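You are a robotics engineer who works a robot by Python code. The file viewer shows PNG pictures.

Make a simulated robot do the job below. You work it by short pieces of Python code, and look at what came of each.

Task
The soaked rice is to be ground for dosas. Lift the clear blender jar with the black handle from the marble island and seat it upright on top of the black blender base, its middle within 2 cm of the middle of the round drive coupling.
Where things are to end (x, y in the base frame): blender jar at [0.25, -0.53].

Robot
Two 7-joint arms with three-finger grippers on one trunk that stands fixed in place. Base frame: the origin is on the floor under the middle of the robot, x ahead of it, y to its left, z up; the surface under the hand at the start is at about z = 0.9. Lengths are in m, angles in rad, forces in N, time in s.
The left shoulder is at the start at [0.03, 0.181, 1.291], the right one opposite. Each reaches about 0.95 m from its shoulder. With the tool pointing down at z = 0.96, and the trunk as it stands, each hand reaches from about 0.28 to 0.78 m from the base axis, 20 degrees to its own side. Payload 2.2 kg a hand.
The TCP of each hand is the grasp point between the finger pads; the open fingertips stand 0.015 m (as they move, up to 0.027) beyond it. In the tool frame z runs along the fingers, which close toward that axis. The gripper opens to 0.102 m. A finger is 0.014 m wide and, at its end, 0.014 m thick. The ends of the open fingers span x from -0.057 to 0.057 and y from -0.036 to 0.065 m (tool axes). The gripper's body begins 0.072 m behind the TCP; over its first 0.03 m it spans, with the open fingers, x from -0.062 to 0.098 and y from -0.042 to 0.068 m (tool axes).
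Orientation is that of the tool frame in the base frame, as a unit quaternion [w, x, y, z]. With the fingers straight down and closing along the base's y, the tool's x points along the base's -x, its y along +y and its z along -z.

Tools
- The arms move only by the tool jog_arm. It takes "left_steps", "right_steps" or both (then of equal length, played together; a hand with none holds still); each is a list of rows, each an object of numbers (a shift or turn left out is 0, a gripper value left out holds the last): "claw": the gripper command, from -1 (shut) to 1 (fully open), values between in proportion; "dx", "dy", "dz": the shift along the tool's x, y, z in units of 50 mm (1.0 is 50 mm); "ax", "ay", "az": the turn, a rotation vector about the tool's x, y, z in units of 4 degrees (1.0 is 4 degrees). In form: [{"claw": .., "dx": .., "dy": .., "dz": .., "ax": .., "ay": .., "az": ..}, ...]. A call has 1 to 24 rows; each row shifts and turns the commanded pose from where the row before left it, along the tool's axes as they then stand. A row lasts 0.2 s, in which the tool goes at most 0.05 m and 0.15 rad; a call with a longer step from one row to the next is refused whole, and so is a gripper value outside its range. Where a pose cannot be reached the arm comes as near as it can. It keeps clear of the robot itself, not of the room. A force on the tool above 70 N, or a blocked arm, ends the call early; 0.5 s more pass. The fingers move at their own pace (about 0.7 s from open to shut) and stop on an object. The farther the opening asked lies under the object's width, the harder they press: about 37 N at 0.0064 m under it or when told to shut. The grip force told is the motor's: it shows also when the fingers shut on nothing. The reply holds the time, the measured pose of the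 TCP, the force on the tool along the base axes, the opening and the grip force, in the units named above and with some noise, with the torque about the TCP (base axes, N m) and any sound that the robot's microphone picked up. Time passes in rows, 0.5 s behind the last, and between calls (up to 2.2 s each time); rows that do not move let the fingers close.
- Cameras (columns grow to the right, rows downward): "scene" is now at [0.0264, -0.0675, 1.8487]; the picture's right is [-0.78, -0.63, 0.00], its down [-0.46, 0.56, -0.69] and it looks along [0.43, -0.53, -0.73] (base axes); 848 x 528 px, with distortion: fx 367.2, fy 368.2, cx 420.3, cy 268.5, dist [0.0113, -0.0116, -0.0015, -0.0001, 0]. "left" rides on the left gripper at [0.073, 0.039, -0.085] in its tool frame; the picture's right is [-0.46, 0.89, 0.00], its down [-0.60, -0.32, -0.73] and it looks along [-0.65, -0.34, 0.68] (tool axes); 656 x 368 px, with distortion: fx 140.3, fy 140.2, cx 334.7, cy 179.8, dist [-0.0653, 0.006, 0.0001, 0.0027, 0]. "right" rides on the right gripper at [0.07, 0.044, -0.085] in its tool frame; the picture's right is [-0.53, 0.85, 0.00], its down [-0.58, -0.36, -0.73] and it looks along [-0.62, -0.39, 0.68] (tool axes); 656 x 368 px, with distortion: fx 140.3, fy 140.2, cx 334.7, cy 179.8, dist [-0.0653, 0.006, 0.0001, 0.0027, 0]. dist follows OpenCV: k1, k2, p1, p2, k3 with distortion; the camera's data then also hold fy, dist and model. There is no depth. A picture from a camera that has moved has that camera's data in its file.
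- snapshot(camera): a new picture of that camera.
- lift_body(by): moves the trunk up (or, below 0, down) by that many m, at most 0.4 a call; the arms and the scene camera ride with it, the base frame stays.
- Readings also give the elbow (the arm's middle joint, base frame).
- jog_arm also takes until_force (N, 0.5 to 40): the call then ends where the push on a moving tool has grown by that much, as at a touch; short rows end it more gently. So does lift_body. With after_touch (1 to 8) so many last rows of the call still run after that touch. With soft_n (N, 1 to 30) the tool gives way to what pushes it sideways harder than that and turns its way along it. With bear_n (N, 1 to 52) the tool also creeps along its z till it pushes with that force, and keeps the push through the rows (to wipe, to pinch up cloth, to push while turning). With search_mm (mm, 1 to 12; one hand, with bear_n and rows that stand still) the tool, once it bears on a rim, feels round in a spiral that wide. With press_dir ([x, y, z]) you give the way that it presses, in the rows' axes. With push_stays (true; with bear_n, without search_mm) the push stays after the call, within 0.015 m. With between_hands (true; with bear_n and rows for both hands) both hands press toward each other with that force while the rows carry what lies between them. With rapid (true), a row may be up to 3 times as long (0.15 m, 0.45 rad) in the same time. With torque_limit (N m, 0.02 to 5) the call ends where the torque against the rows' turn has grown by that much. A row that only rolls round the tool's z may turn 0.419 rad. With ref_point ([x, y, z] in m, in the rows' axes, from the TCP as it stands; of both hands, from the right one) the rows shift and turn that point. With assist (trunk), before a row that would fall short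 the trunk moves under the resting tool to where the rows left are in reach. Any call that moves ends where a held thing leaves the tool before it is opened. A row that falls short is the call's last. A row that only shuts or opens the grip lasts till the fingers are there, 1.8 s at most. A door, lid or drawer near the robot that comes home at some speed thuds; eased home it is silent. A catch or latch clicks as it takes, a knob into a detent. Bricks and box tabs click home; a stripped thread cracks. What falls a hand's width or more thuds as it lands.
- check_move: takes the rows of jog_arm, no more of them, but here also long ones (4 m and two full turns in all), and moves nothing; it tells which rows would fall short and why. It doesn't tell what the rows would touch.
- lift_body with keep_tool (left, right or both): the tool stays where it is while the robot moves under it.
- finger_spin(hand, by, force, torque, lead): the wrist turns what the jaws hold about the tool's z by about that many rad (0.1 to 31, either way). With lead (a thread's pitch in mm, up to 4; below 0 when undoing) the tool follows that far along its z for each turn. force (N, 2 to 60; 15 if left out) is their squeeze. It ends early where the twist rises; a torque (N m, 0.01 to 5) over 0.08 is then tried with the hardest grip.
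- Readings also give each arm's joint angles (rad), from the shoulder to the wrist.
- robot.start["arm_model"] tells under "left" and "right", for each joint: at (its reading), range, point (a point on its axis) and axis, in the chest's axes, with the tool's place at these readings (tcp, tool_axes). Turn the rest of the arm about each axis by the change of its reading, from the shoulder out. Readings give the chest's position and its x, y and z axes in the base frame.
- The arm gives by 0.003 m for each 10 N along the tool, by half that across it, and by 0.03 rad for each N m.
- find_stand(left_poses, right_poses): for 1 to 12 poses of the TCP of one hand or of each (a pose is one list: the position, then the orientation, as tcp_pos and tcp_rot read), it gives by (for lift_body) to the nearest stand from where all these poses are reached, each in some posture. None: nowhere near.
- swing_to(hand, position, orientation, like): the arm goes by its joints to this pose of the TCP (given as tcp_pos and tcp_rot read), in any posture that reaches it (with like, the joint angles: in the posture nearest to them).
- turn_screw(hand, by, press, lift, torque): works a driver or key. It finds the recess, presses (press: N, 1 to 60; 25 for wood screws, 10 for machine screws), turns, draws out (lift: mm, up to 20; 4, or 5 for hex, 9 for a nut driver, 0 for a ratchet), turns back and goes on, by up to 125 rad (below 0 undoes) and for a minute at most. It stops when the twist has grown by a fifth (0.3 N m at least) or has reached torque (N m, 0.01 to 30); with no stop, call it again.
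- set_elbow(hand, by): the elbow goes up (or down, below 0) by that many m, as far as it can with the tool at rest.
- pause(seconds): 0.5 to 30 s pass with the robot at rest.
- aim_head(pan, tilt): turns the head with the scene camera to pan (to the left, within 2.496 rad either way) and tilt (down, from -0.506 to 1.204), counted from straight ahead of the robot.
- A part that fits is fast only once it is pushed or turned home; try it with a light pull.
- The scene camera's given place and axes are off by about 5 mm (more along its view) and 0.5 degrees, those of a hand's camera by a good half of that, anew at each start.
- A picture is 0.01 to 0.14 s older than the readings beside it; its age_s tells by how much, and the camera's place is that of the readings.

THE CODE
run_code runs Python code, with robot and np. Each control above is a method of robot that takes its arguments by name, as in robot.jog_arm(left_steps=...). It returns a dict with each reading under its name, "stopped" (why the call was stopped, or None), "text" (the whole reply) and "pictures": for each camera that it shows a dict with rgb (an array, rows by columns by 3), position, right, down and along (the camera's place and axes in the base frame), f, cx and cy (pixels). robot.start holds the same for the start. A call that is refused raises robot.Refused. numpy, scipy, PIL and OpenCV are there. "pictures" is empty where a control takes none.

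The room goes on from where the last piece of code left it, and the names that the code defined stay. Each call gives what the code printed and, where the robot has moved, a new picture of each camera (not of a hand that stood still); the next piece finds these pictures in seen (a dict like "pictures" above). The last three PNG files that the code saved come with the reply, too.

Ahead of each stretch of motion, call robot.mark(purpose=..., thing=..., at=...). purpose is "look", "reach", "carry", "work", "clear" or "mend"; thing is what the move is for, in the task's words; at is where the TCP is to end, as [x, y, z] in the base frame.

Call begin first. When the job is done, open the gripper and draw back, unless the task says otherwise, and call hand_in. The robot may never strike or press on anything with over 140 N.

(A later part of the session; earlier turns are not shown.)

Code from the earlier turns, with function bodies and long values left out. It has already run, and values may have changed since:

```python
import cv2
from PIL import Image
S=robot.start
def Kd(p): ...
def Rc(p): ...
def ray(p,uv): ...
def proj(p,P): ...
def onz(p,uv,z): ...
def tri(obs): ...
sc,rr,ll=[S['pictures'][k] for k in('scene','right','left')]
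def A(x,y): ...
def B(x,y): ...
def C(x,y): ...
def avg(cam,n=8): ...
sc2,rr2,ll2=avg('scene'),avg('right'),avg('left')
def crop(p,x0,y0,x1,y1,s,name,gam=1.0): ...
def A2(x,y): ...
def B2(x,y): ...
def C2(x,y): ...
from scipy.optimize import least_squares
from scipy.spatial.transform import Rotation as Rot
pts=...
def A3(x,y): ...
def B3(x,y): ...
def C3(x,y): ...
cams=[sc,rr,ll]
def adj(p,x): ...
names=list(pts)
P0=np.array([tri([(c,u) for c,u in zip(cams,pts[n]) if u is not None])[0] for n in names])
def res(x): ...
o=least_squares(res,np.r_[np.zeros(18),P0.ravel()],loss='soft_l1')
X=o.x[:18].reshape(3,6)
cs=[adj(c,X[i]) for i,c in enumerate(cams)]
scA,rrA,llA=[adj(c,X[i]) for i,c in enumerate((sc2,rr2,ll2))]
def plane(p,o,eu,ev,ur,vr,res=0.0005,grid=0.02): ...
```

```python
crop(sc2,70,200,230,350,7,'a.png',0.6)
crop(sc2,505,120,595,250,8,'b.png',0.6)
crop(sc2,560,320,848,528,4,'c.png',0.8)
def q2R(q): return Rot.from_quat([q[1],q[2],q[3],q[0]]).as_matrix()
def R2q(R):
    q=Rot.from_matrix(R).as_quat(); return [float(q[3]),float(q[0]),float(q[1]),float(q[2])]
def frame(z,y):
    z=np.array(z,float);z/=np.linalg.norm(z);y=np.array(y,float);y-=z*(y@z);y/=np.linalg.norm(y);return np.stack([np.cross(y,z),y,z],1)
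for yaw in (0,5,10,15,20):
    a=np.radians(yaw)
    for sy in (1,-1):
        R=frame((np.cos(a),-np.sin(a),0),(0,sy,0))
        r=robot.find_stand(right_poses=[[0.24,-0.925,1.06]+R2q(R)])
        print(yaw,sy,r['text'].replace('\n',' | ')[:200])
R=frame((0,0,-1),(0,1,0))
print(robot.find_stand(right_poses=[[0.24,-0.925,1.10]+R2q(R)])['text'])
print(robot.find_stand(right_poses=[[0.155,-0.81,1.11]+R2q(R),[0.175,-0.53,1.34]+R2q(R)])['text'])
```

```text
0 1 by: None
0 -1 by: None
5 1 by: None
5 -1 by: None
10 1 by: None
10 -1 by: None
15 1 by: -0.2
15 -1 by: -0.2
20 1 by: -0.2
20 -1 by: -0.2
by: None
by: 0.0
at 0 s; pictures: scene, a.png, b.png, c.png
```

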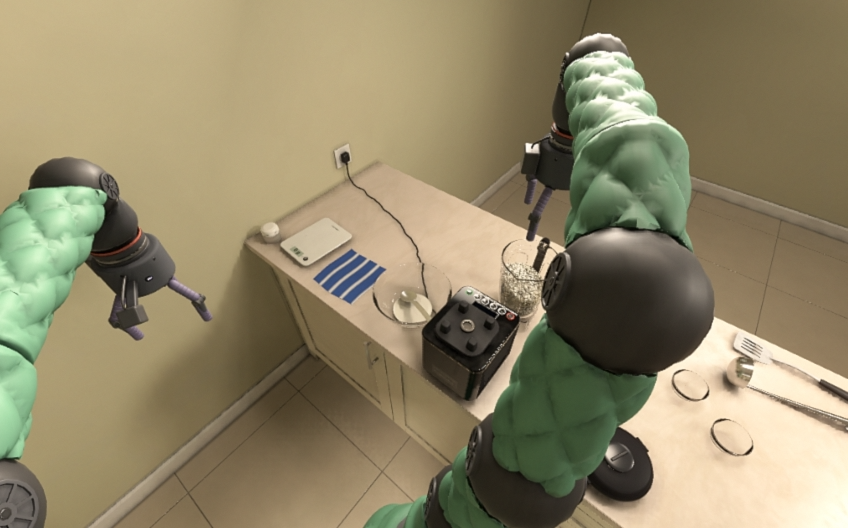

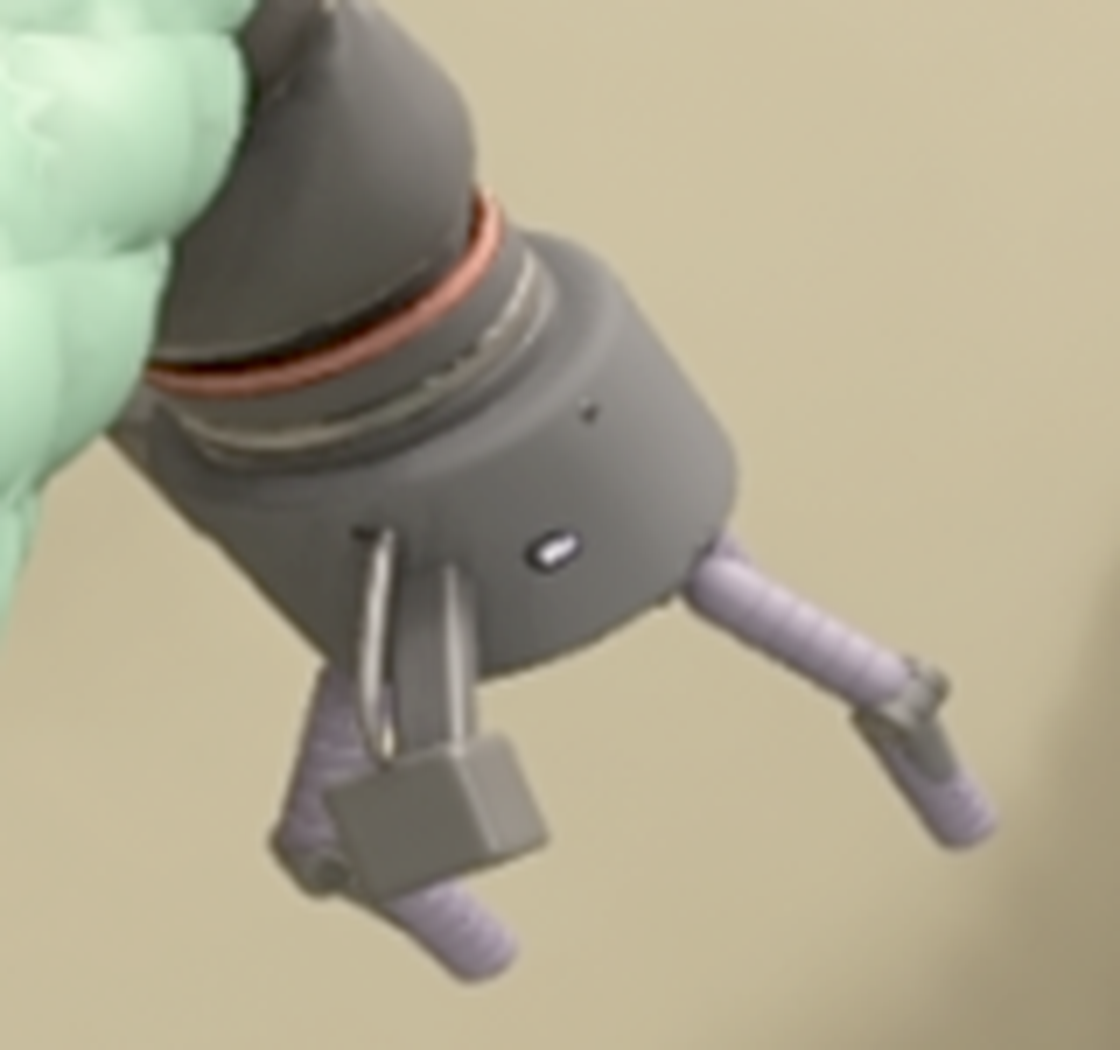

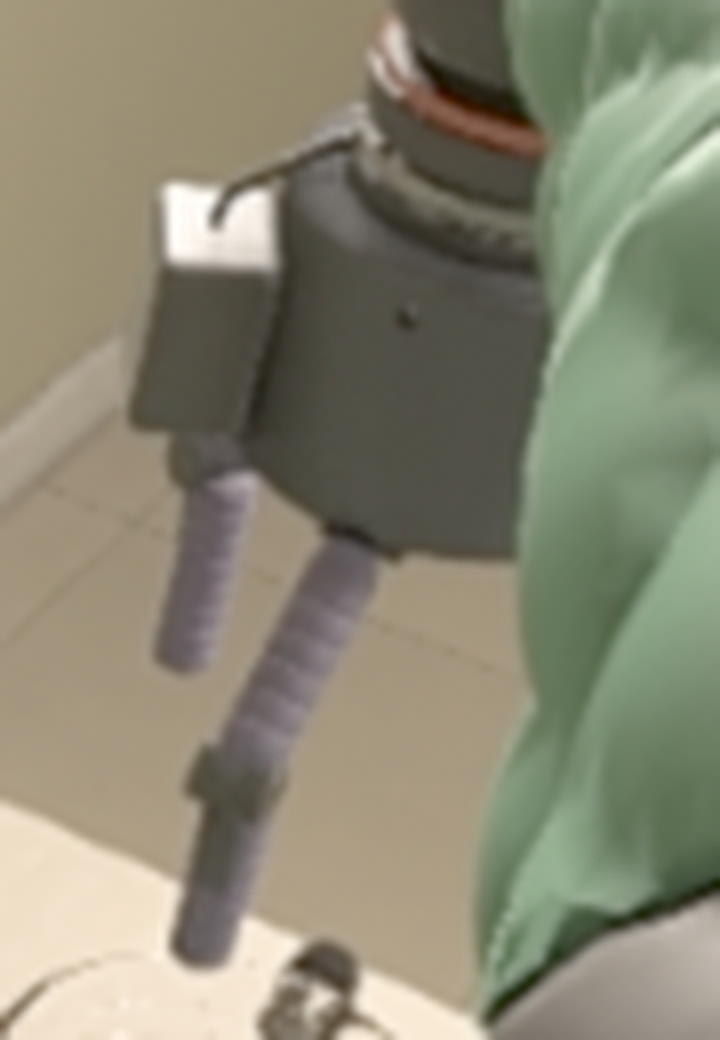

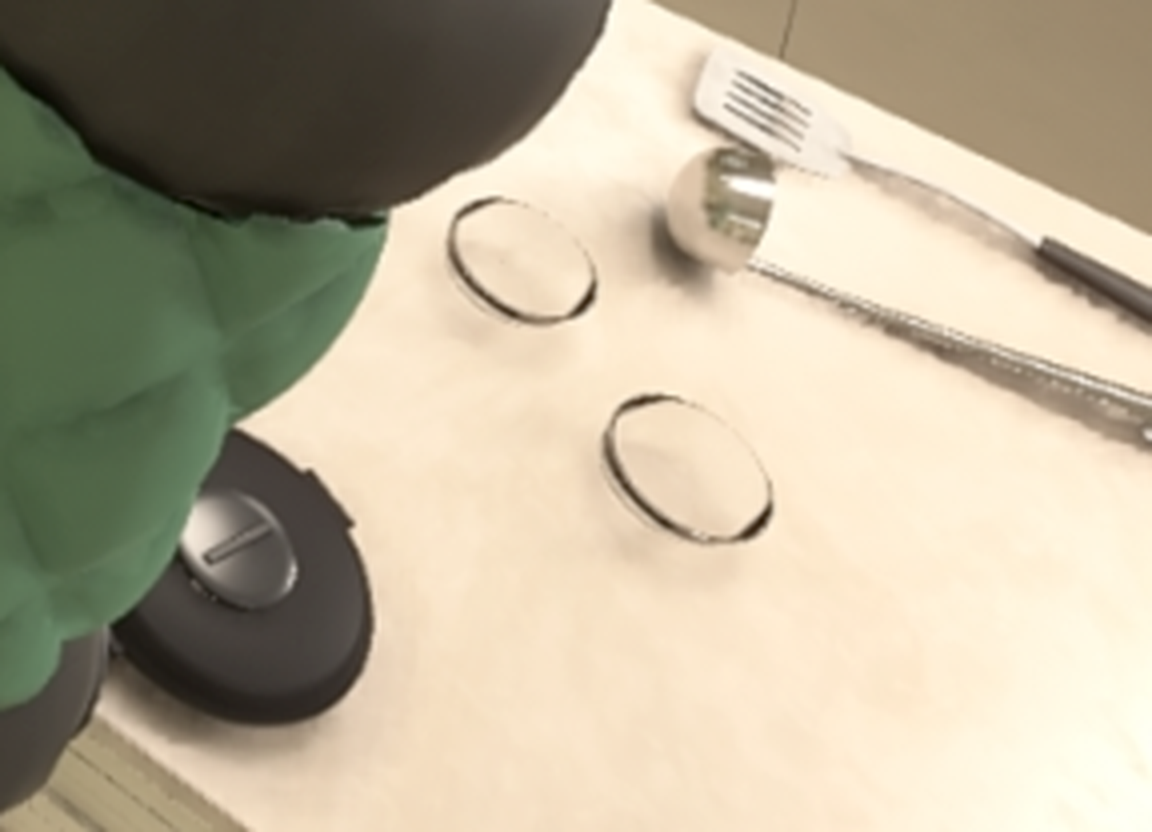

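```python
# rim points read off the z=1.127 top views -> pixels
def tv(p,c,r,k): return proj(p,[0.12+(c-480*k)*0.0005,-0.66-r*0.0005,1.127])[0]
rimS=[tv(scA,c,r,0) for c,r in [(110,195),(130,178),(290,155),(325,176),(355,210),(375,252),(383,300),(379,350),(365,390),(135,432),(160,447),(190,456)]]
rimR=[tv(rrA,c,r,1) for c,r in [(573,375),(559,345),(552,300),(560,250),(578,207),(610,172),(785,158),(820,187),(848,225),(868,270),(875,310),(850,400),(660,448)]]
rimL=[tv(llA,c,r,2) for c,r in [(1300,245),(1320,280),(1326,320),(1318,370),(1300,420),(1285,450),(1130,518)]]
def rimres(x,sets):
    r=[]
    for p,uvs in sets:
        for uv in uvs:
            P=onz(p,uv,x[2]); r.append(np.hypot(P[0]-x[0],P[1]-x[1])-x[3])
    return np.array(r)*1000
o=least_squares(rimres,[0.234,-0.81,1.13,0.08],args=([(scA,rimS),(rrA,rimR),(llA,rimL)],),loss='soft_l1');print(o.x,np.round(o.fun,1))
o=least_squares(rimres,[0.234,-0.81,1.13,0.08],args=([(scA,rimS),(rrA,rimR)],),loss='soft_l1');print(o.x,np.round(o.fun,1))

def rows_for(poses,p0,R0,claws=None):
    rows=[];p,R=np.array(p0,float),R0
    for i,(pn,Rn) in enumerate(poses):
        d=R.T@(pn-p)/0.05; a=Rot.from_matrix(R.T@Rn).as_rotvec()/np.radians(4)
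        row=dict(dx=float(d[0]),dy=float(d[1]),dz=float(d[2]),ax=float(a[0]),ay=float(a[1]),az=float(a[2]))
        if claws is not None: row['claw']=float(claws[i])
        rows.append(row);p,R=pn,Rn
    return rows
def ease(n):
    t=np.arange(1,n+1)/n; return 0.5*(1-np.cos(np.pi*t))*0.7+0.3*t
def bez(ctrl,s):
    c=[np.array(x,float) for x in ctrl]
    while len(c)>1: c=[(1-s)*a+s*b for a,b in zip(c[:-1],c[1:])]
    return c[0]
def path(ctrl,R0,R1,n):
    ss=np.linspace(0,1,400);P=np.array([bez(ctrl,s) for s in ss]);L=np.r_[0,np.cumsum(np.linalg.norm(np.diff(P,axis=0),axis=1))]
    rv=Rot.from_matrix(R0.T@R1).as_rotvec();out=[]
    for e in ease(n):
        s=np.interp(e*L[-1],L,ss) if L[-1]>0 else e
        out.append((bez(ctrl,s),R0@Rot.from_rotvec(rv*e).as_matrix()))
    return out
def graspR(az,tilt):
    # single finger (tool -x,-y one) points at the jar's middle; az = direction from hand to the jar's middle
    Rz=Rot.from_euler('z',az+30,degrees=True).as_matrix()@np.diag([-1.,1,-1])
    u=np.array([np.cos(np.radians(az)),np.sin(np.radians(az)),0])
    return Rot.from_rotvec(np.cross([0,0,-1],u)*np.radians(tilt)).as_matrix()@Rz
Rg=graspR(3,8);print(Rg, Rg@np.array([-0.866,-0.5,0]))
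cp,cR=np.array(S['right_tcp_pos']),q2R(S['right_tcp_rot'])
pg=np.array([0.154,-0.812,1.11]); pw=pg-Rg[:,2]*0.085
poses=path([cp,[0.14,-0.78,1.40],pw-Rg[:,2]*0.08,pw],cR,Rg,12)
rows=rows_for(poses,cp,cR,np.linspace(1,0.4,12))
print(pw,max(np.linalg.norm([r['dx'],r['dy'],r['dz']]) for r in rows))
pe=pg+np.array([0.02,0.278,0.2])
ext=[(pg,Rg),(pg+[0,0,0.25],Rg),(pe+[0,0,0.05],Rg),(pe,Rg)]
print(robot.check_move(right_steps=rows+rows_for(ext,pw,Rg))['text'])
```

```text
[ 0.2316 -0.8014  1.1378  0.0778] [ 2.3  1.8  1.9  1.3 -0.3 -1.6 -2.2 -1.   0.9  0.2  0.  -1.  -0.8 -0.4
 -0.6 -1.1  0.1  0.2 -1.1 -2.3 -2.2  0.   2.6  6.8 -0.1  0.3  1.4  0.2
 -1.9 -0.5  2.8 12.8]
[ 0.2327 -0.8049  1.1335  0.0784] [ 1.3  0.7  0.9  0.5 -0.8 -1.8 -2.2 -0.6  1.5  0.8  0.8 -0.1 -1.2 -0.7
 -0.8 -1.   0.4  0.7 -0.1 -1.3 -1.4  0.8  3.2  7.  -0.6]
[[-0.8303 -0.5398  0.139 ]
 [-0.5442  0.8389  0.0073]
 [-0.1205 -0.0696 -0.9903]] [0.9889 0.0518 0.1392]
[ 0.1422 -0.8126  1.1942] 0.8638984173558422
every row is in reach
at 0 s; pictures: scene
```

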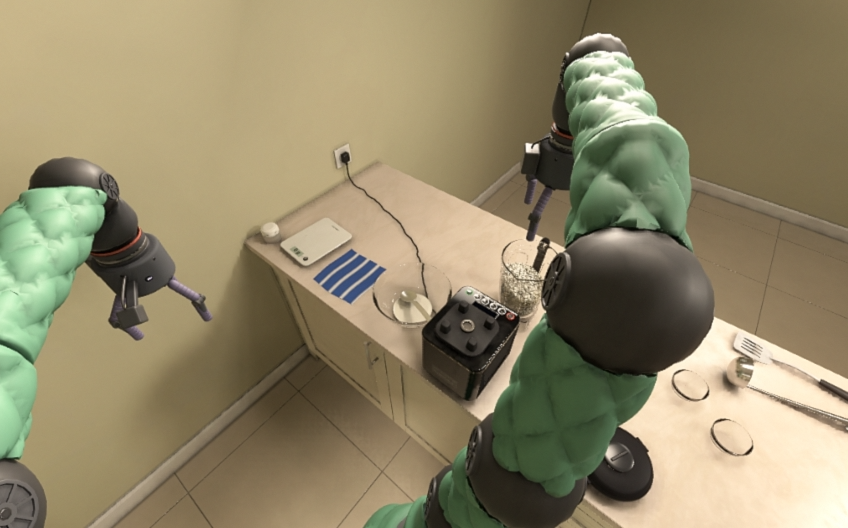

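```python
pg=np.array([0.1545,-0.808,1.11]); pw=pg-Rg[:,2]*0.078
robot.mark(purpose='reach',thing='clear blender jar',at=pg.tolist())
poses=path([cp,[0.14,-0.78,1.40],pw-Rg[:,2]*0.08,pw],cR,Rg,12)
r=robot.jog_arm(right_steps=rows_for(poses,cp,cR,np.linspace(0.95,0.4,12)))
cp,cR=poses[-1]
print(r['text']);print(cp,R2q(cR))
```

```text
clock: 4.4
left_tcp_pos: [0.5641, -0.0912, 1.3708]
left_tcp_rot: [-0.001, 0.0, 1.0, 0.001]
left_contact_force: [-0.6, -0.5, -0.1]
left_torque: [-0.02, -0.05, -0.03]
left_width: 0.1001
left_gripper_force: 0.0
left_joint angles: [-0.593, 0.859, -0.131, 1.058, -0.288, 1.557, 0.627]
left_elbow: [0.2726, 0.1032, 1.5697]
right_tcp_pos: [0.1424, -0.8054, 1.188]
right_tcp_rot: [0.068, -0.284, 0.956, -0.013]
right_contact_force: [-0.4, -0.3, -0.3]
right_torque: [0.03, 0.0, -0.01]
right_width: 0.0687
right_gripper_force: 0.0
right_joint angles: [1.428, 0.377, 0.183, 1.061, 0.098, 1.168, -2.049]
right_elbow: [0.0575, -0.476, 1.5171]
right joints allow a turn about the tool's z of: [5.061, -0.873]
trunk travel left (down, up): [-0.375, 0.165]
chest position: [0.0035, -0.0036, 1.2896]
chest axes: [[1.0, 0.0, -0.0023], [0.0, 1.0, 0.0028], [0.0023, -0.0028, 1.0]]
head pan, tilt: [-0.887, 0.81]
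[ 0.1437 -0.8086  1.1872] [0.06782909682179775, -0.28332349759878506, 0.9564840981841655, -0.016284325394502253]
at 4 s; pictures: scene, right
```

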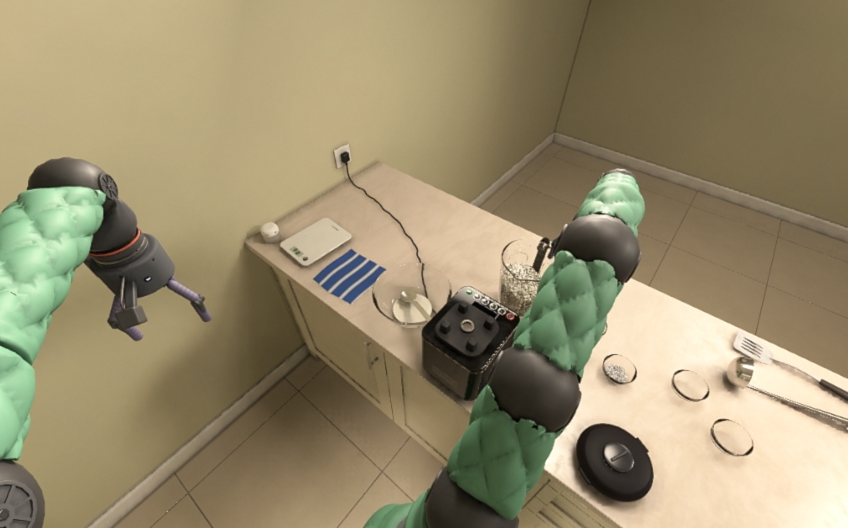

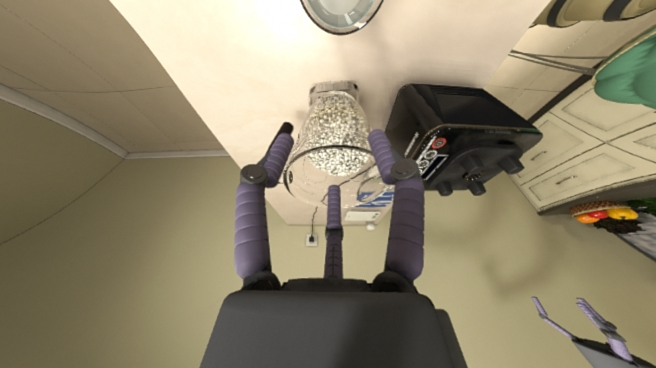

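```python
r3=avg('right');r3A=adj(r3,X[1])
st=robot.snapshot(camera='right');print(st['text'])
crop(r3,260,65,420,225,7,'a.png')
crop(r3,380,70,560,210,6,'b.png',0.6)
Image.fromarray(np.hstack([plane(r3A,(0,0,1.135),(1,0,0),(0,1,0),(0.10,0.36),(-0.96,-0.66)),plane(r3A,(0,0,0.90),(1,0,0),(0,1,0),(0.10,0.36),(-0.96,-0.66))])).save('c.png')
print(r3A['position'])
```

```text
taken
[ 0.0482 -0.8068  1.2622]
at 4 s; pictures: a.png, b.png, c.png
```

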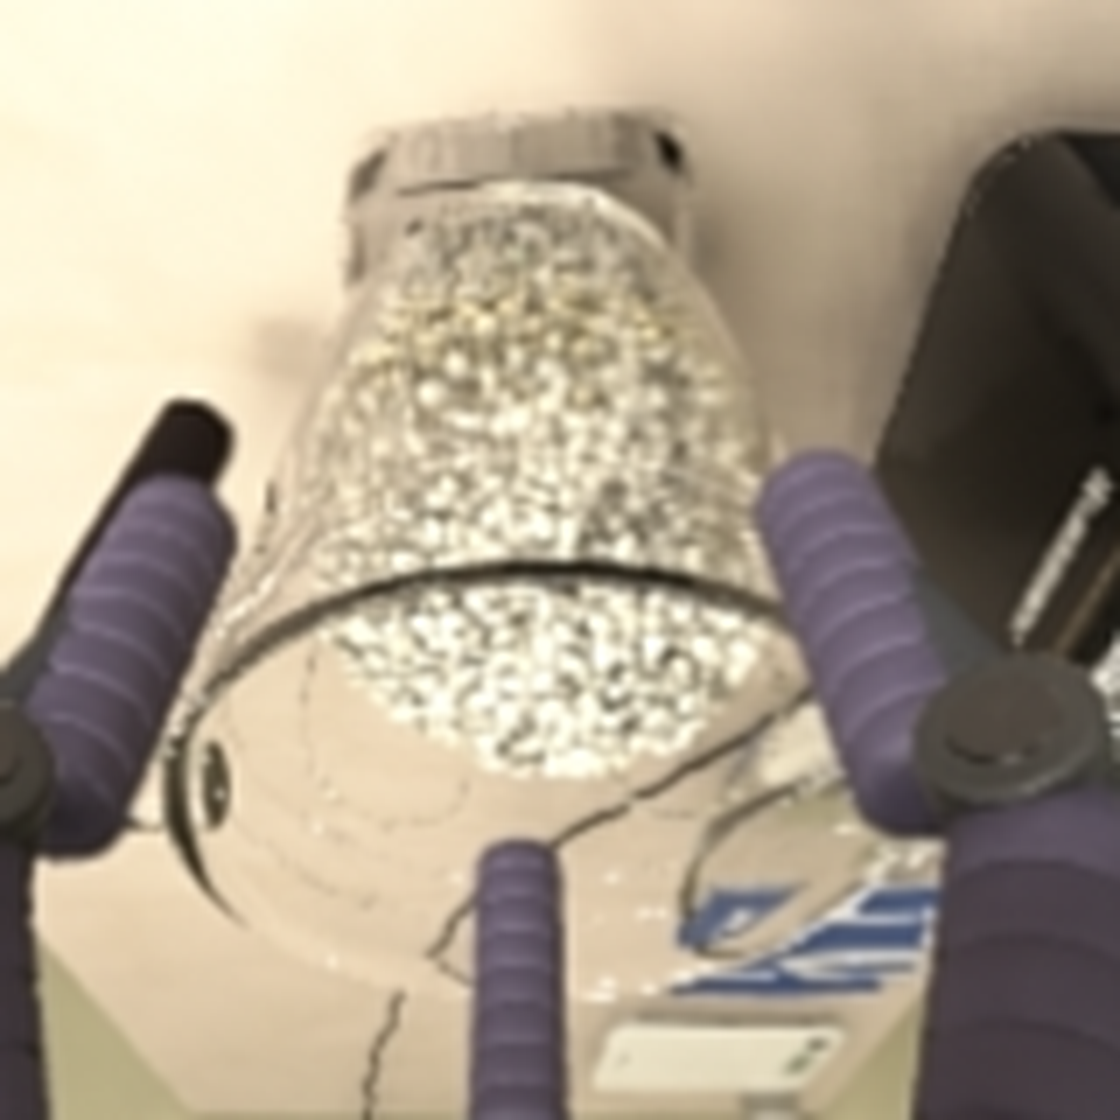

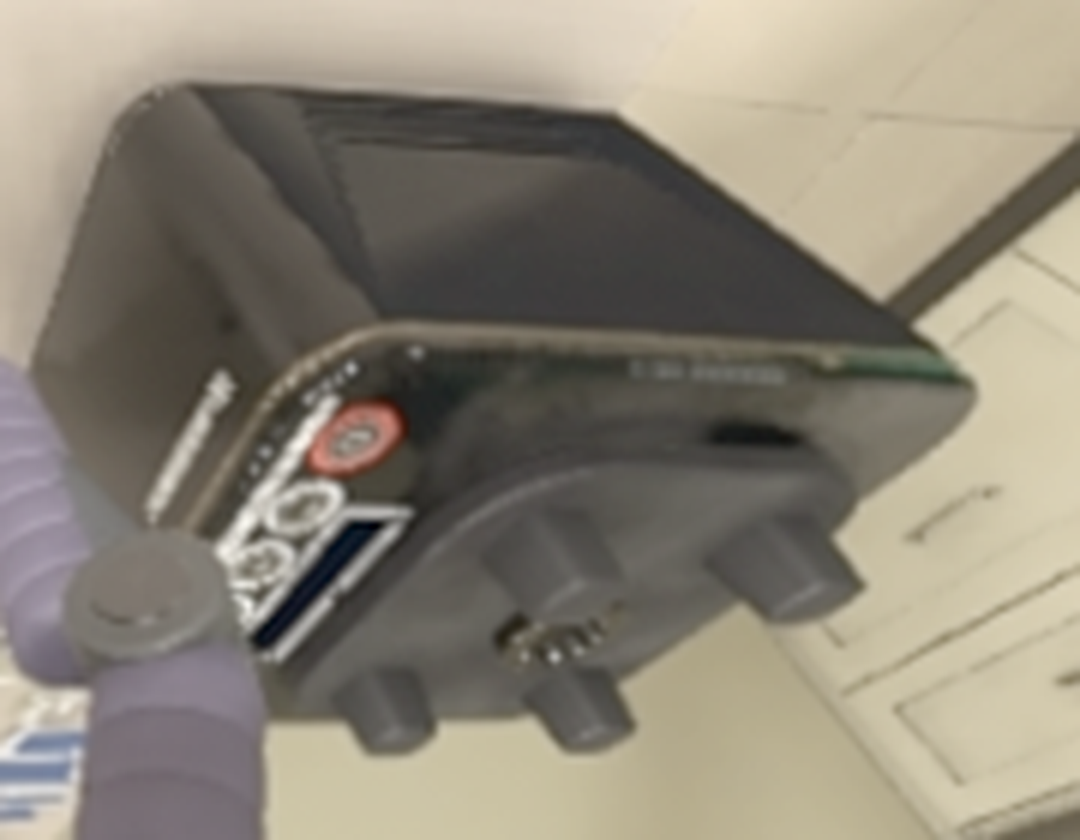

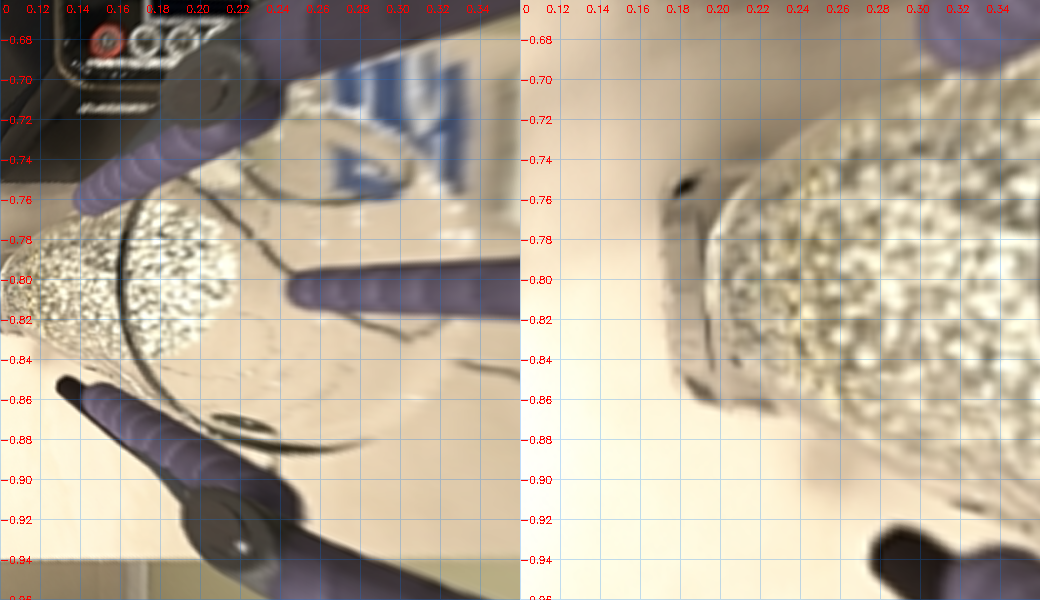

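```python
def D(x,y): return np.array([260+x/7-.5,65+y/7-.5])
rimN=[D(*q) for q in [(770,608),(700,584),(620,570),(540,568),(460,574),(380,592),(300,622),(230,668),(185,730),(173,790),(190,855),(225,905),(330,964),(600,993)]]
o=least_squares(rimres,[0.234,-0.81,1.13,0.08],args=([(scA,rimS),(rrA,rimR),(llA,rimL[:-1]),(r3A,rimN)],),loss='soft_l1');print(o.x,np.round(o.fun,1))
o2=least_squares(rimres,[0.234,-0.81,1.13,0.08],args=([(rrA,rimR),(r3A,rimN)],),loss='soft_l1');print(o2.x,np.round(o2.fun,1))
cj=o.x
# wall silhouettes: closest approach of rays to the jar's axis
def sil(p,uv):
    o_,v=ray(p,uv);zs=np.linspace(0.9,1.16,300);P=o_+v*((zs-o_[2])/v[2])[:,None]
    return zs,np.hypot(P[:,0]-cj[0],P[:,1]-cj[1])
import matplotlib;matplotlib.use('Agg');import matplotlib.pyplot as plt
plt.figure(figsize=(7,9))
for q in [(350,310),(320,385),(290,460),(265,545),(225,620),(200,675)]:
    z,d=sil(r3A,D(*q));plt.plot(d,z,'r',lw=.7)
for q in [(680,250),(715,310),(750,380),(780,440)]:
    z,d=sil(r3A,D(*q));plt.plot(d,z,'b',lw=.7)
for q in [(185,420),(178,520),(182,640)]:
    z,d=sil(scA,A2(*q));plt.plot(d,z,'g',lw=.7)
for q in [(720,600),(725,500),(350,345),(280,400)]:
    z,d=sil(rrA,B2(*q));plt.plot(d,z,'k',lw=.7)
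plt.xlim(.03,.1);plt.grid();plt.savefig('a.png')
def E(x,y): return np.array([380+x/6-.5,70+y/6-.5])
for n,u3,obs in [('red',E(357,437),'red'),('p4',E(572,590),'p4'),('p3',E(815,590),'p3'),('p1',E(397,735),'p1'),('p2',E(597,732),'p2'),('coup',E(565,635),'coup')]:
    print(n,tri([(c,u) for c,u in zip(cs,pts[obs]) if u is not None]+[(r3A,u3)]))
```

```text
[ 0.2322 -0.8004  1.1397  0.0779] [ 3.5  2.9  2.   1.  -1.  -2.7 -3.7 -2.7 -0.9 -0.2 -0.6 -1.9 -0.3  0.2
  0.1 -0.3  0.7  0.6 -2.  -3.5 -3.7 -1.6  0.9  5.2 -0.4  2.4  2.9  0.9
 -2.3 -2.1  0.6  0.  -0.3 -0.7 -1.1 -1.  -1.  -0.4  0.4  0.9  1.8  4.
  7.7 10.4 11.9]
[ 0.2291 -0.8002  1.1457  0.0784] [-4.7 -3.5 -2.7 -1.9  0.2  1.1  0.1 -1.7 -2.6 -1.5  0.1  2.2 -5.9  0.7
  0.8  0.8  0.5  0.6  0.4  0.6  0.5 -0.2 -0.7 -0.5  1.3  1.5  1.1]
Traceback (most recent call last):
  File "code11", line 11, in <module>
    import matplotlib;matplotlib.use('Agg');import matplotlib.pyplot as plt
    ^^^^^^^^^^^^^^^^^
ModuleNotFoundError: No module named 'matplotlib'
at 4 s; pictures: none, as the robot has not moved
```

```python
cj=np.array([0.2315,-0.803])
def sil(p,uv):
    o_,v=ray(p,uv);zs=np.linspace(0.9,1.16,300);P=o_+v*((zs-o_[2])/v[2])[:,None]
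    return zs,np.hypot(P[:,0]-cj[0],P[:,1]-cj[1])
im=np.full((900,700,3),255,np.uint8)
for z in np.arange(.9,1.161,.02): cv2.line(im,(0,int((1.18-z)*3000)),(700,int((1.18-z)*3000)),(220,220,220));cv2.putText(im,'%.2f'%z,(0,int((1.18-z)*3000)),0,.4,(0,0,0))
for d in np.arange(.03,.101,.01): cv2.line(im,(int((d-.025)*9000),0),(int((d-.025)*9000),900),(220,220,220));cv2.putText(im,'%.2f'%d,(int((d-.025)*9000),15),0,.4,(0,0,0))
def pl(z,d,c): cv2.polylines(im,[np.c_[(d-.025)*9000,(1.18-z)*3000].astype(np.int32)],False,c,1)
for q in [(350,310),(320,385),(290,460),(265,545),(225,620),(200,675)]: pl(*sil(r3A,D(*q)),(255,0,0))
for q in [(680,250),(715,310),(750,380),(780,440)]: pl(*sil(r3A,D(*q)),(0,0,255))
for q in [(185,420),(178,520),(182,640)]: pl(*sil(scA,A2(*q)),(0,160,0))
for q in [(720,600),(725,500),(350,345),(280,400)]: pl(*sil(rrA,B2(*q)),(0,0,0))
Image.fromarray(im).save('a.png')
def E(x,y): return np.array([380+x/6-.5,70+y/6-.5])
for n,u3,obs in [('red',E(357,437),'red'),('p4',E(572,590),'p4'),('p3',E(815,590),'p3'),('p1',E(397,735),'p1'),('p2',E(597,732),'p2'),('coup',E(565,635),'coup')]:
    print(n,tri([(c,u) for c,u in zip(cs,pts[obs]) if u is not None]+[(r3A,u3)]))
print(proj(r3A,[[1.1751,-0.9688,1.0237],[0.919,-0.5183,0.9232],[1.1121,-0.5198,0.9573]]))
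crop(r3,295,195,395,255,10,'b.png')
```

```text
red (array([ 0.1896, -0.6359,  1.0891]), [array([ 0.3, -0.6]), array([ 0.6, -0.4]), array([-0.5, -0.3])])
p4 (array([ 0.2136, -0.571 ,  1.121 ]), [array([ 0.8, -0.8]), array([ 1.1, -0.3]), array([-0.7, -0.8])])
p3 (array([ 0.2141, -0.492 ,  1.1219]), [array([ 0.9, -0.5]), array([ 1.2, -1.2]), array([-2.2,  0.3])])
p1 (array([ 0.2912, -0.5708,  1.1218]), [array([ 0.6, -0.9]), array([ 0.9, -0.3]), array([-0.4, -0.8])])
p2 (array([ 0.291 , -0.4932,  1.1228]), [array([ 0.7, -0.6]), array([ 1. , -0.5]), array([-0.9, -0.4])])
coup (array([ 0.2523, -0.5307,  1.1072]), [array([-0. , -0.2]), array([ 0.7, -0.1]), array([-1.6, -0.1]), array([-0.8, -0.8])])
[[311.4618 239.0211]
 [376.5722 213.6329]
 [370.5448 227.4424]]
at 4 s; pictures: a.png, b.png
```

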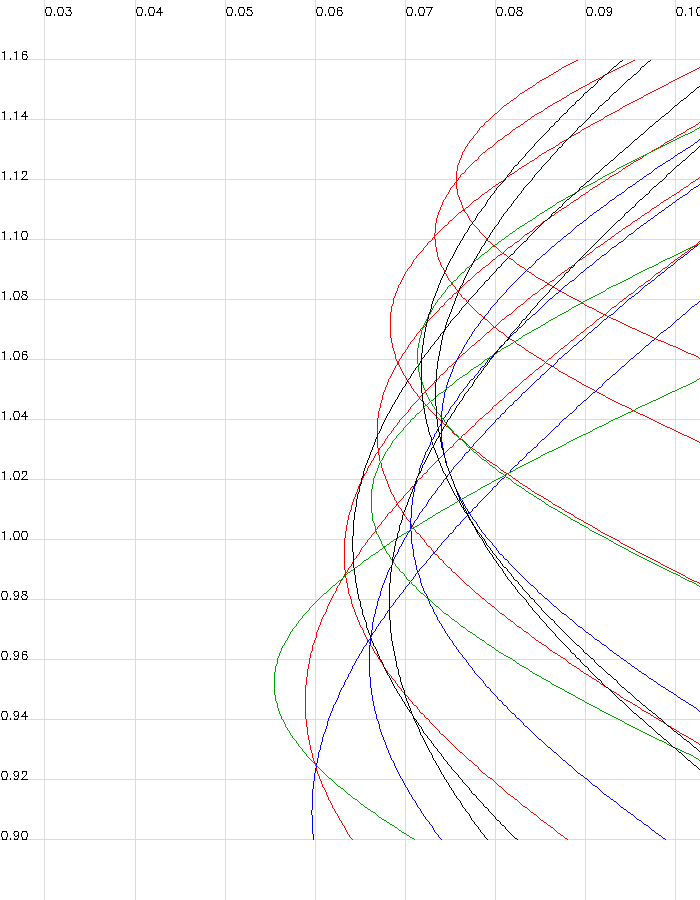

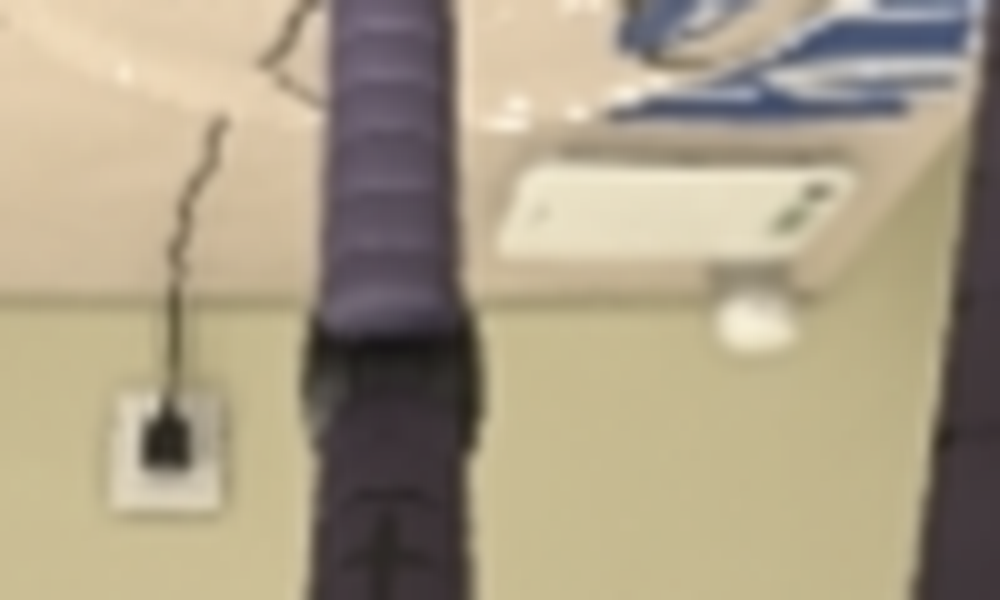

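```python
Rg=graspR(4,5.3); pg=np.array([0.1537,-0.8064,1.113])
robot.mark(purpose='reach',thing='clear blender jar',at=pg.tolist())
poses=path([cp,pg],cR,Rg,6)
r=robot.jog_arm(right_steps=rows_for(poses,cp,cR,np.linspace(0.3,-0.1,6)),until_force=8)
cp,cR=poses[-1]
def show(r):
    print('stopped',r['stopped']);print('\n'.join(l for l in r['text'].split('\n') if not l.startswith(('left','trunk','head','chest'))))
    print('cmd',cp,'err',np.array(r['right_tcp_pos'])-cp,'rot err deg',np.degrees(Rot.from_matrix(q2R(r['right_tcp_rot'])@cR.T).as_rotvec()))
show(r)
```

```text
stopped None
clock: 7.8
right_tcp_pos: [0.1519, -0.8058, 1.113]
right_tcp_rot: [0.046, -0.291, 0.955, -0.01]
right_contact_force: [0.2, 0.2, 0.4]
right_torque: [0.02, 0.0, -0.03]
right_width: 0.0434
right_gripper_force: 0.1
right_joint angles: [1.4, 0.436, 0.243, 1.079, 0.045, 1.028, -2.026]
right_elbow: [0.0702, -0.4922, 1.4867]
right joints allow a turn about the tool's z of: [4.887, -0.873]
cmd [ 0.1537 -0.8064  1.113 ] err [-0.0018  0.0006  0.    ] rot err deg [ 0.0808 -0.0934 -0.1033]
at 8 s; pictures: scene, right
```

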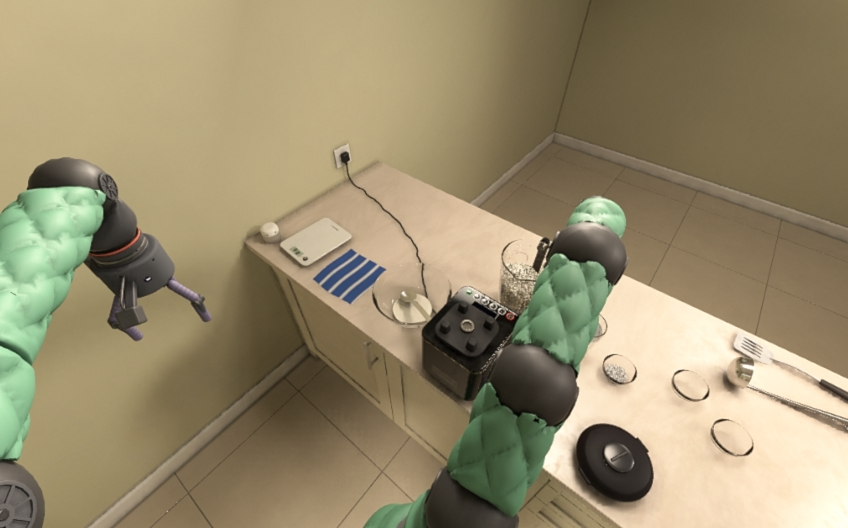

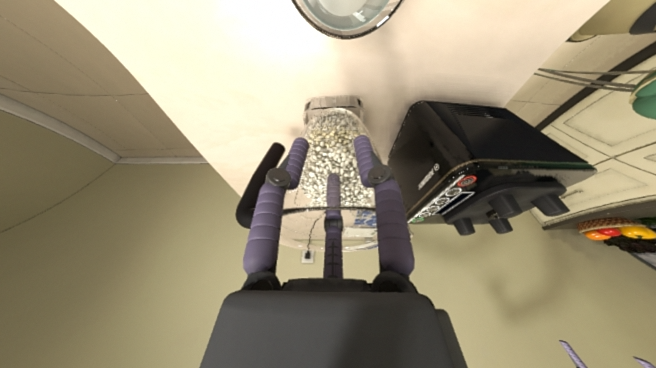

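```python
r4=avg('right');r4A=adj(r4,X[1])
crop(r4,230,85,430,265,6,'a.png')
print(r4A['position'])
g=r4['rgb'].astype(float).mean(2)
rimQ=[]
for x in (290,298,306,314,320,348,356,364,372):
    y=200+np.argmin(g[200:220,x]);a,b,c=g[y-1:y+2,x];yy=y+0.5*(a-c)/(a-2*b+c);rimQ.append(np.array([x,yy]))
print(np.array(rimQ))
for z in (1.137,1.141,1.145): print(z,np.array([onz(r4A,u,z)[:2] for u in rimQ]).T)
o2=least_squares(rimres,[0.234,-0.81,1.13,0.08],args=([(r4A,rimQ),(r3A,rimN)],),loss='soft_l1');print(o2.x,np.round(o2.fun,1))
Image.fromarray(np.hstack([plane(r4A,(0,0,1.141),(1,0,0),(0,1,0),(0.10,0.36),(-0.96,-0.66)),plane(r4A,(0,0,0.90),(1,0,0),(0,1,0),(0.10,0.36),(-0.96,-0.66))])).save('c.png')
```

```text
[ 0.0622 -0.806   1.1912]
[[290.     210.3154]
 [298.     209.1742]
 [306.     208.0752]
 [314.     207.9037]
 [320.     207.8478]
 [348.     207.3852]
 [356.     207.4156]
 [364.     207.6418]
 [372.     208.6978]]
1.137 [[ 0.1787  0.1761  0.1737  0.1732  0.173   0.1717  0.1717  0.1721  0.1741]
 [-0.8423 -0.8346 -0.8272 -0.8202 -0.815  -0.791  -0.7841 -0.777  -0.7695]]
1.141 [[ 0.1701  0.1677  0.1655  0.165   0.1648  0.1636  0.1636  0.164   0.1659]
 [-0.8396 -0.8325 -0.8257 -0.8192 -0.8144 -0.7921 -0.7857 -0.7792 -0.7722]]
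1.145 [[ 0.1615  0.1593  0.1572  0.1568  0.1566  0.1555  0.1555  0.1558  0.1576]
 [-0.837  -0.8304 -0.8241 -0.8181 -0.8137 -0.7932 -0.7873 -0.7813 -0.7749]]
[ 0.2256 -0.7999  1.1481  0.0777] [ 1.4  0.8  0.6 -0.4 -1.1 -1.  -0.4  0.3  0.3 -0.1  0.1  0.2 -0.   0.1
 -0.   0.2  0.2 -0.5 -1.1 -0.9  0.8  0.6 -0.2]
at 8 s; pictures: a.png, c.png
```

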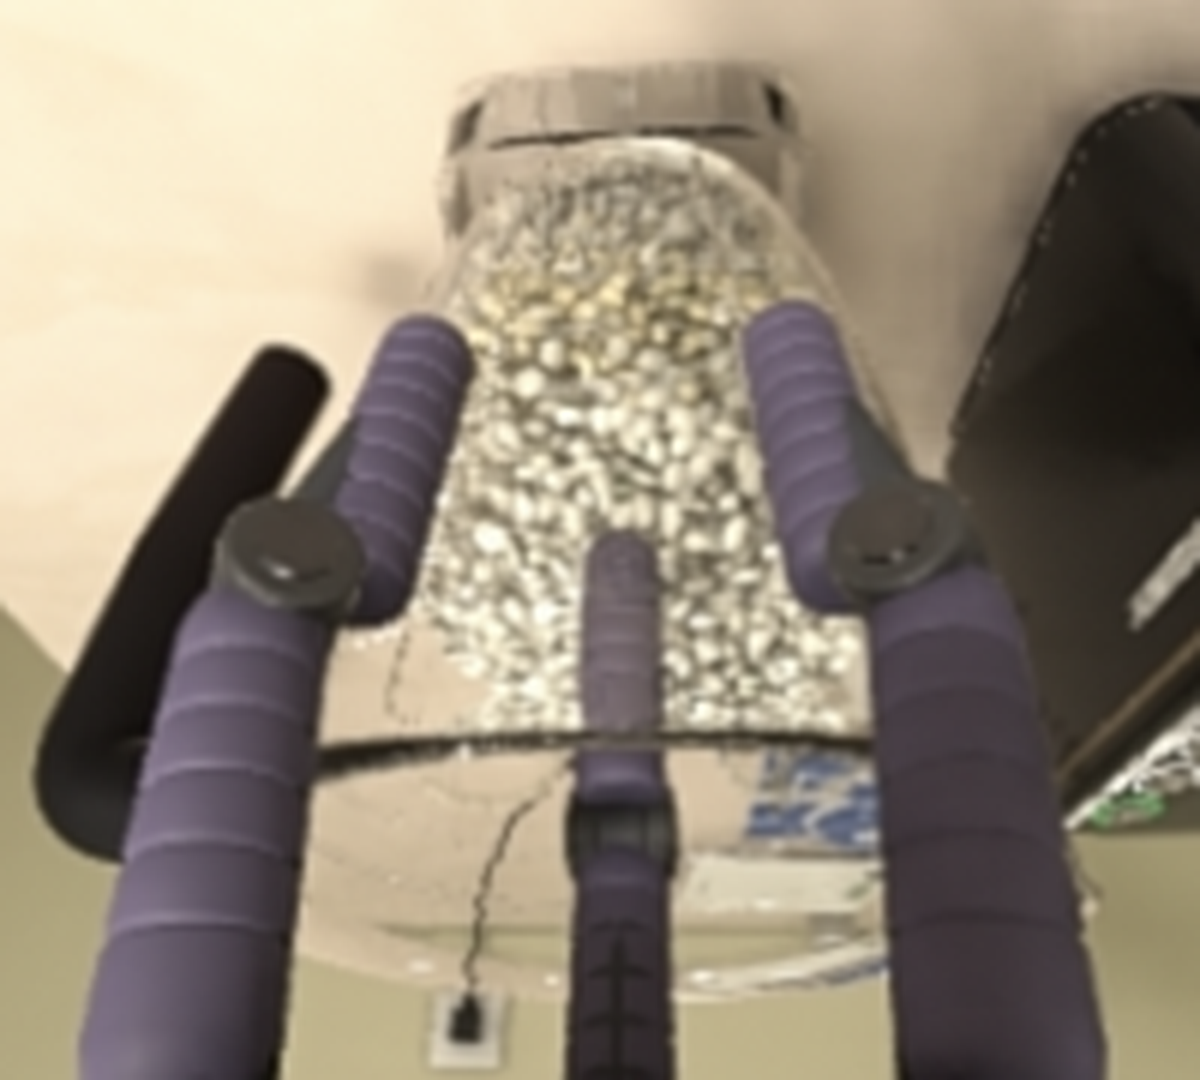

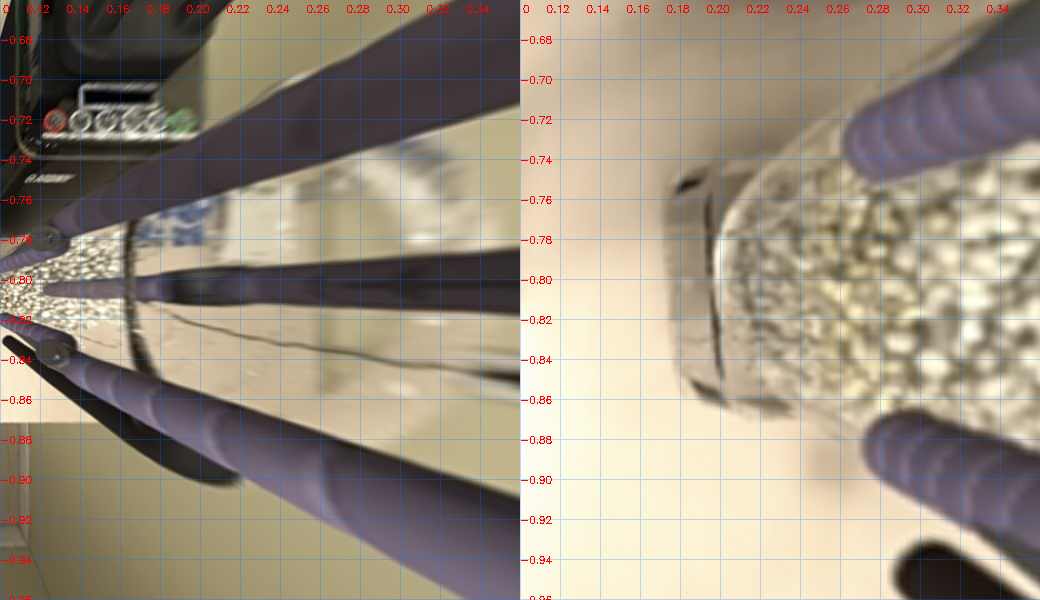

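```python
r=robot.jog_arm(right_steps=[dict(claw=-1)])
show(r)
```

```text
stopped None
clock: 9.0
right_tcp_pos: [0.1542, -0.8044, 1.1142]
right_tcp_rot: [0.048, -0.294, 0.955, -0.009]
right_contact_force: [3.1, -0.1, 0.2]
right_mean force: [1.43, -0.05, 0.02]
right_torque: [-0.03, -0.09, 0.09]
right_width: 0.0041
right_gripper_force: 36.7
right_joint angles: [1.398, 0.44, 0.241, 1.075, 0.047, 1.03, -2.028]
right_elbow: [0.0696, -0.4936, 1.4872]
right joints allow a turn about the tool's z of: [4.887, -0.873]
cmd [ 0.1537 -0.8064  1.113 ] err [0.0005 0.002  0.0012] rot err deg [ 0.2416 -0.2751  0.2326]
at 9 s; pictures: scene, right
```

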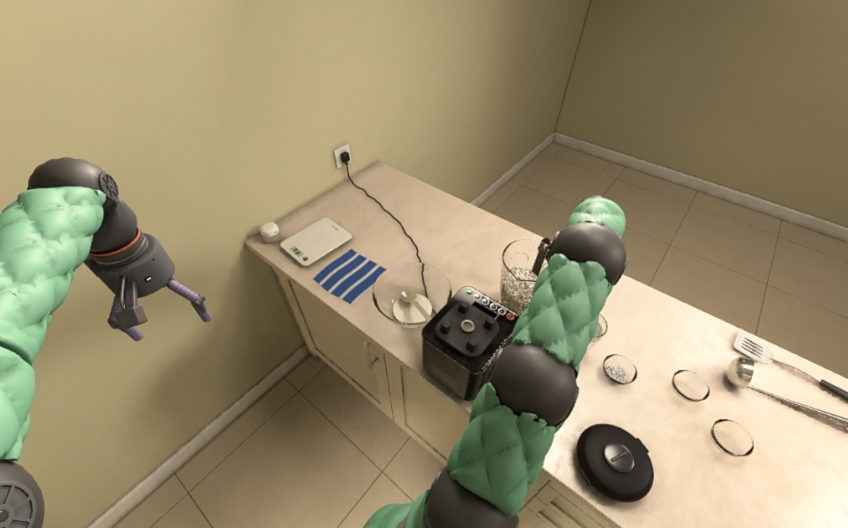

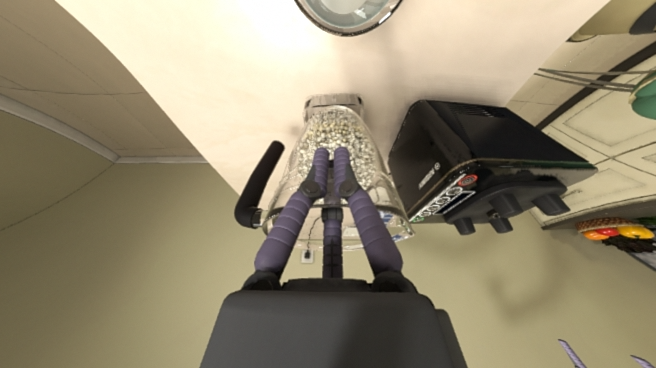

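```python
r5=avg('right');r5A=adj(r5,X[1]);g5=r
robot.mark(purpose='carry',thing='clear blender jar',at=[0.175,-0.533,1.312])
poses=path([cp,cp+[0,0,0.03]],cR,cR,6)
r=robot.jog_arm(right_steps=rows_for(poses,cp,cR))
cp,cR=poses[-1];show(r)
r6=avg('right');r6A=adj(r6,X[1])
Image.fromarray(np.hstack([cv2.resize(p['rgb'][70:270,225:435],None,fx=4,fy=4,interpolation=cv2.INTER_CUBIC) for p in (r5,r6)])).save('a.png')
```

```text
stopped None
clock: 11.9
right_tcp_pos: [0.1523, -0.8041, 1.1448]
right_tcp_rot: [0.043, -0.292, 0.955, -0.008]
right_contact_force: [0.1, -1.1, -15.6]
right_torque: [0.15, 1.17, 0.03]
right_width: 0.0041
right_gripper_force: 36.9
right_joint angles: [1.396, 0.407, 0.22, 1.075, 0.035, 1.087, -2.018]
right_elbow: [0.0675, -0.4828, 1.5013]
right joints allow a turn about the tool's z of: [4.887, -0.873]
cmd [ 0.1537 -0.8064  1.143 ] err [-0.0014  0.0023  0.0018] rot err deg [0.1942 0.3033 0.0129]
at 12 s; pictures: scene, right, a.png
```

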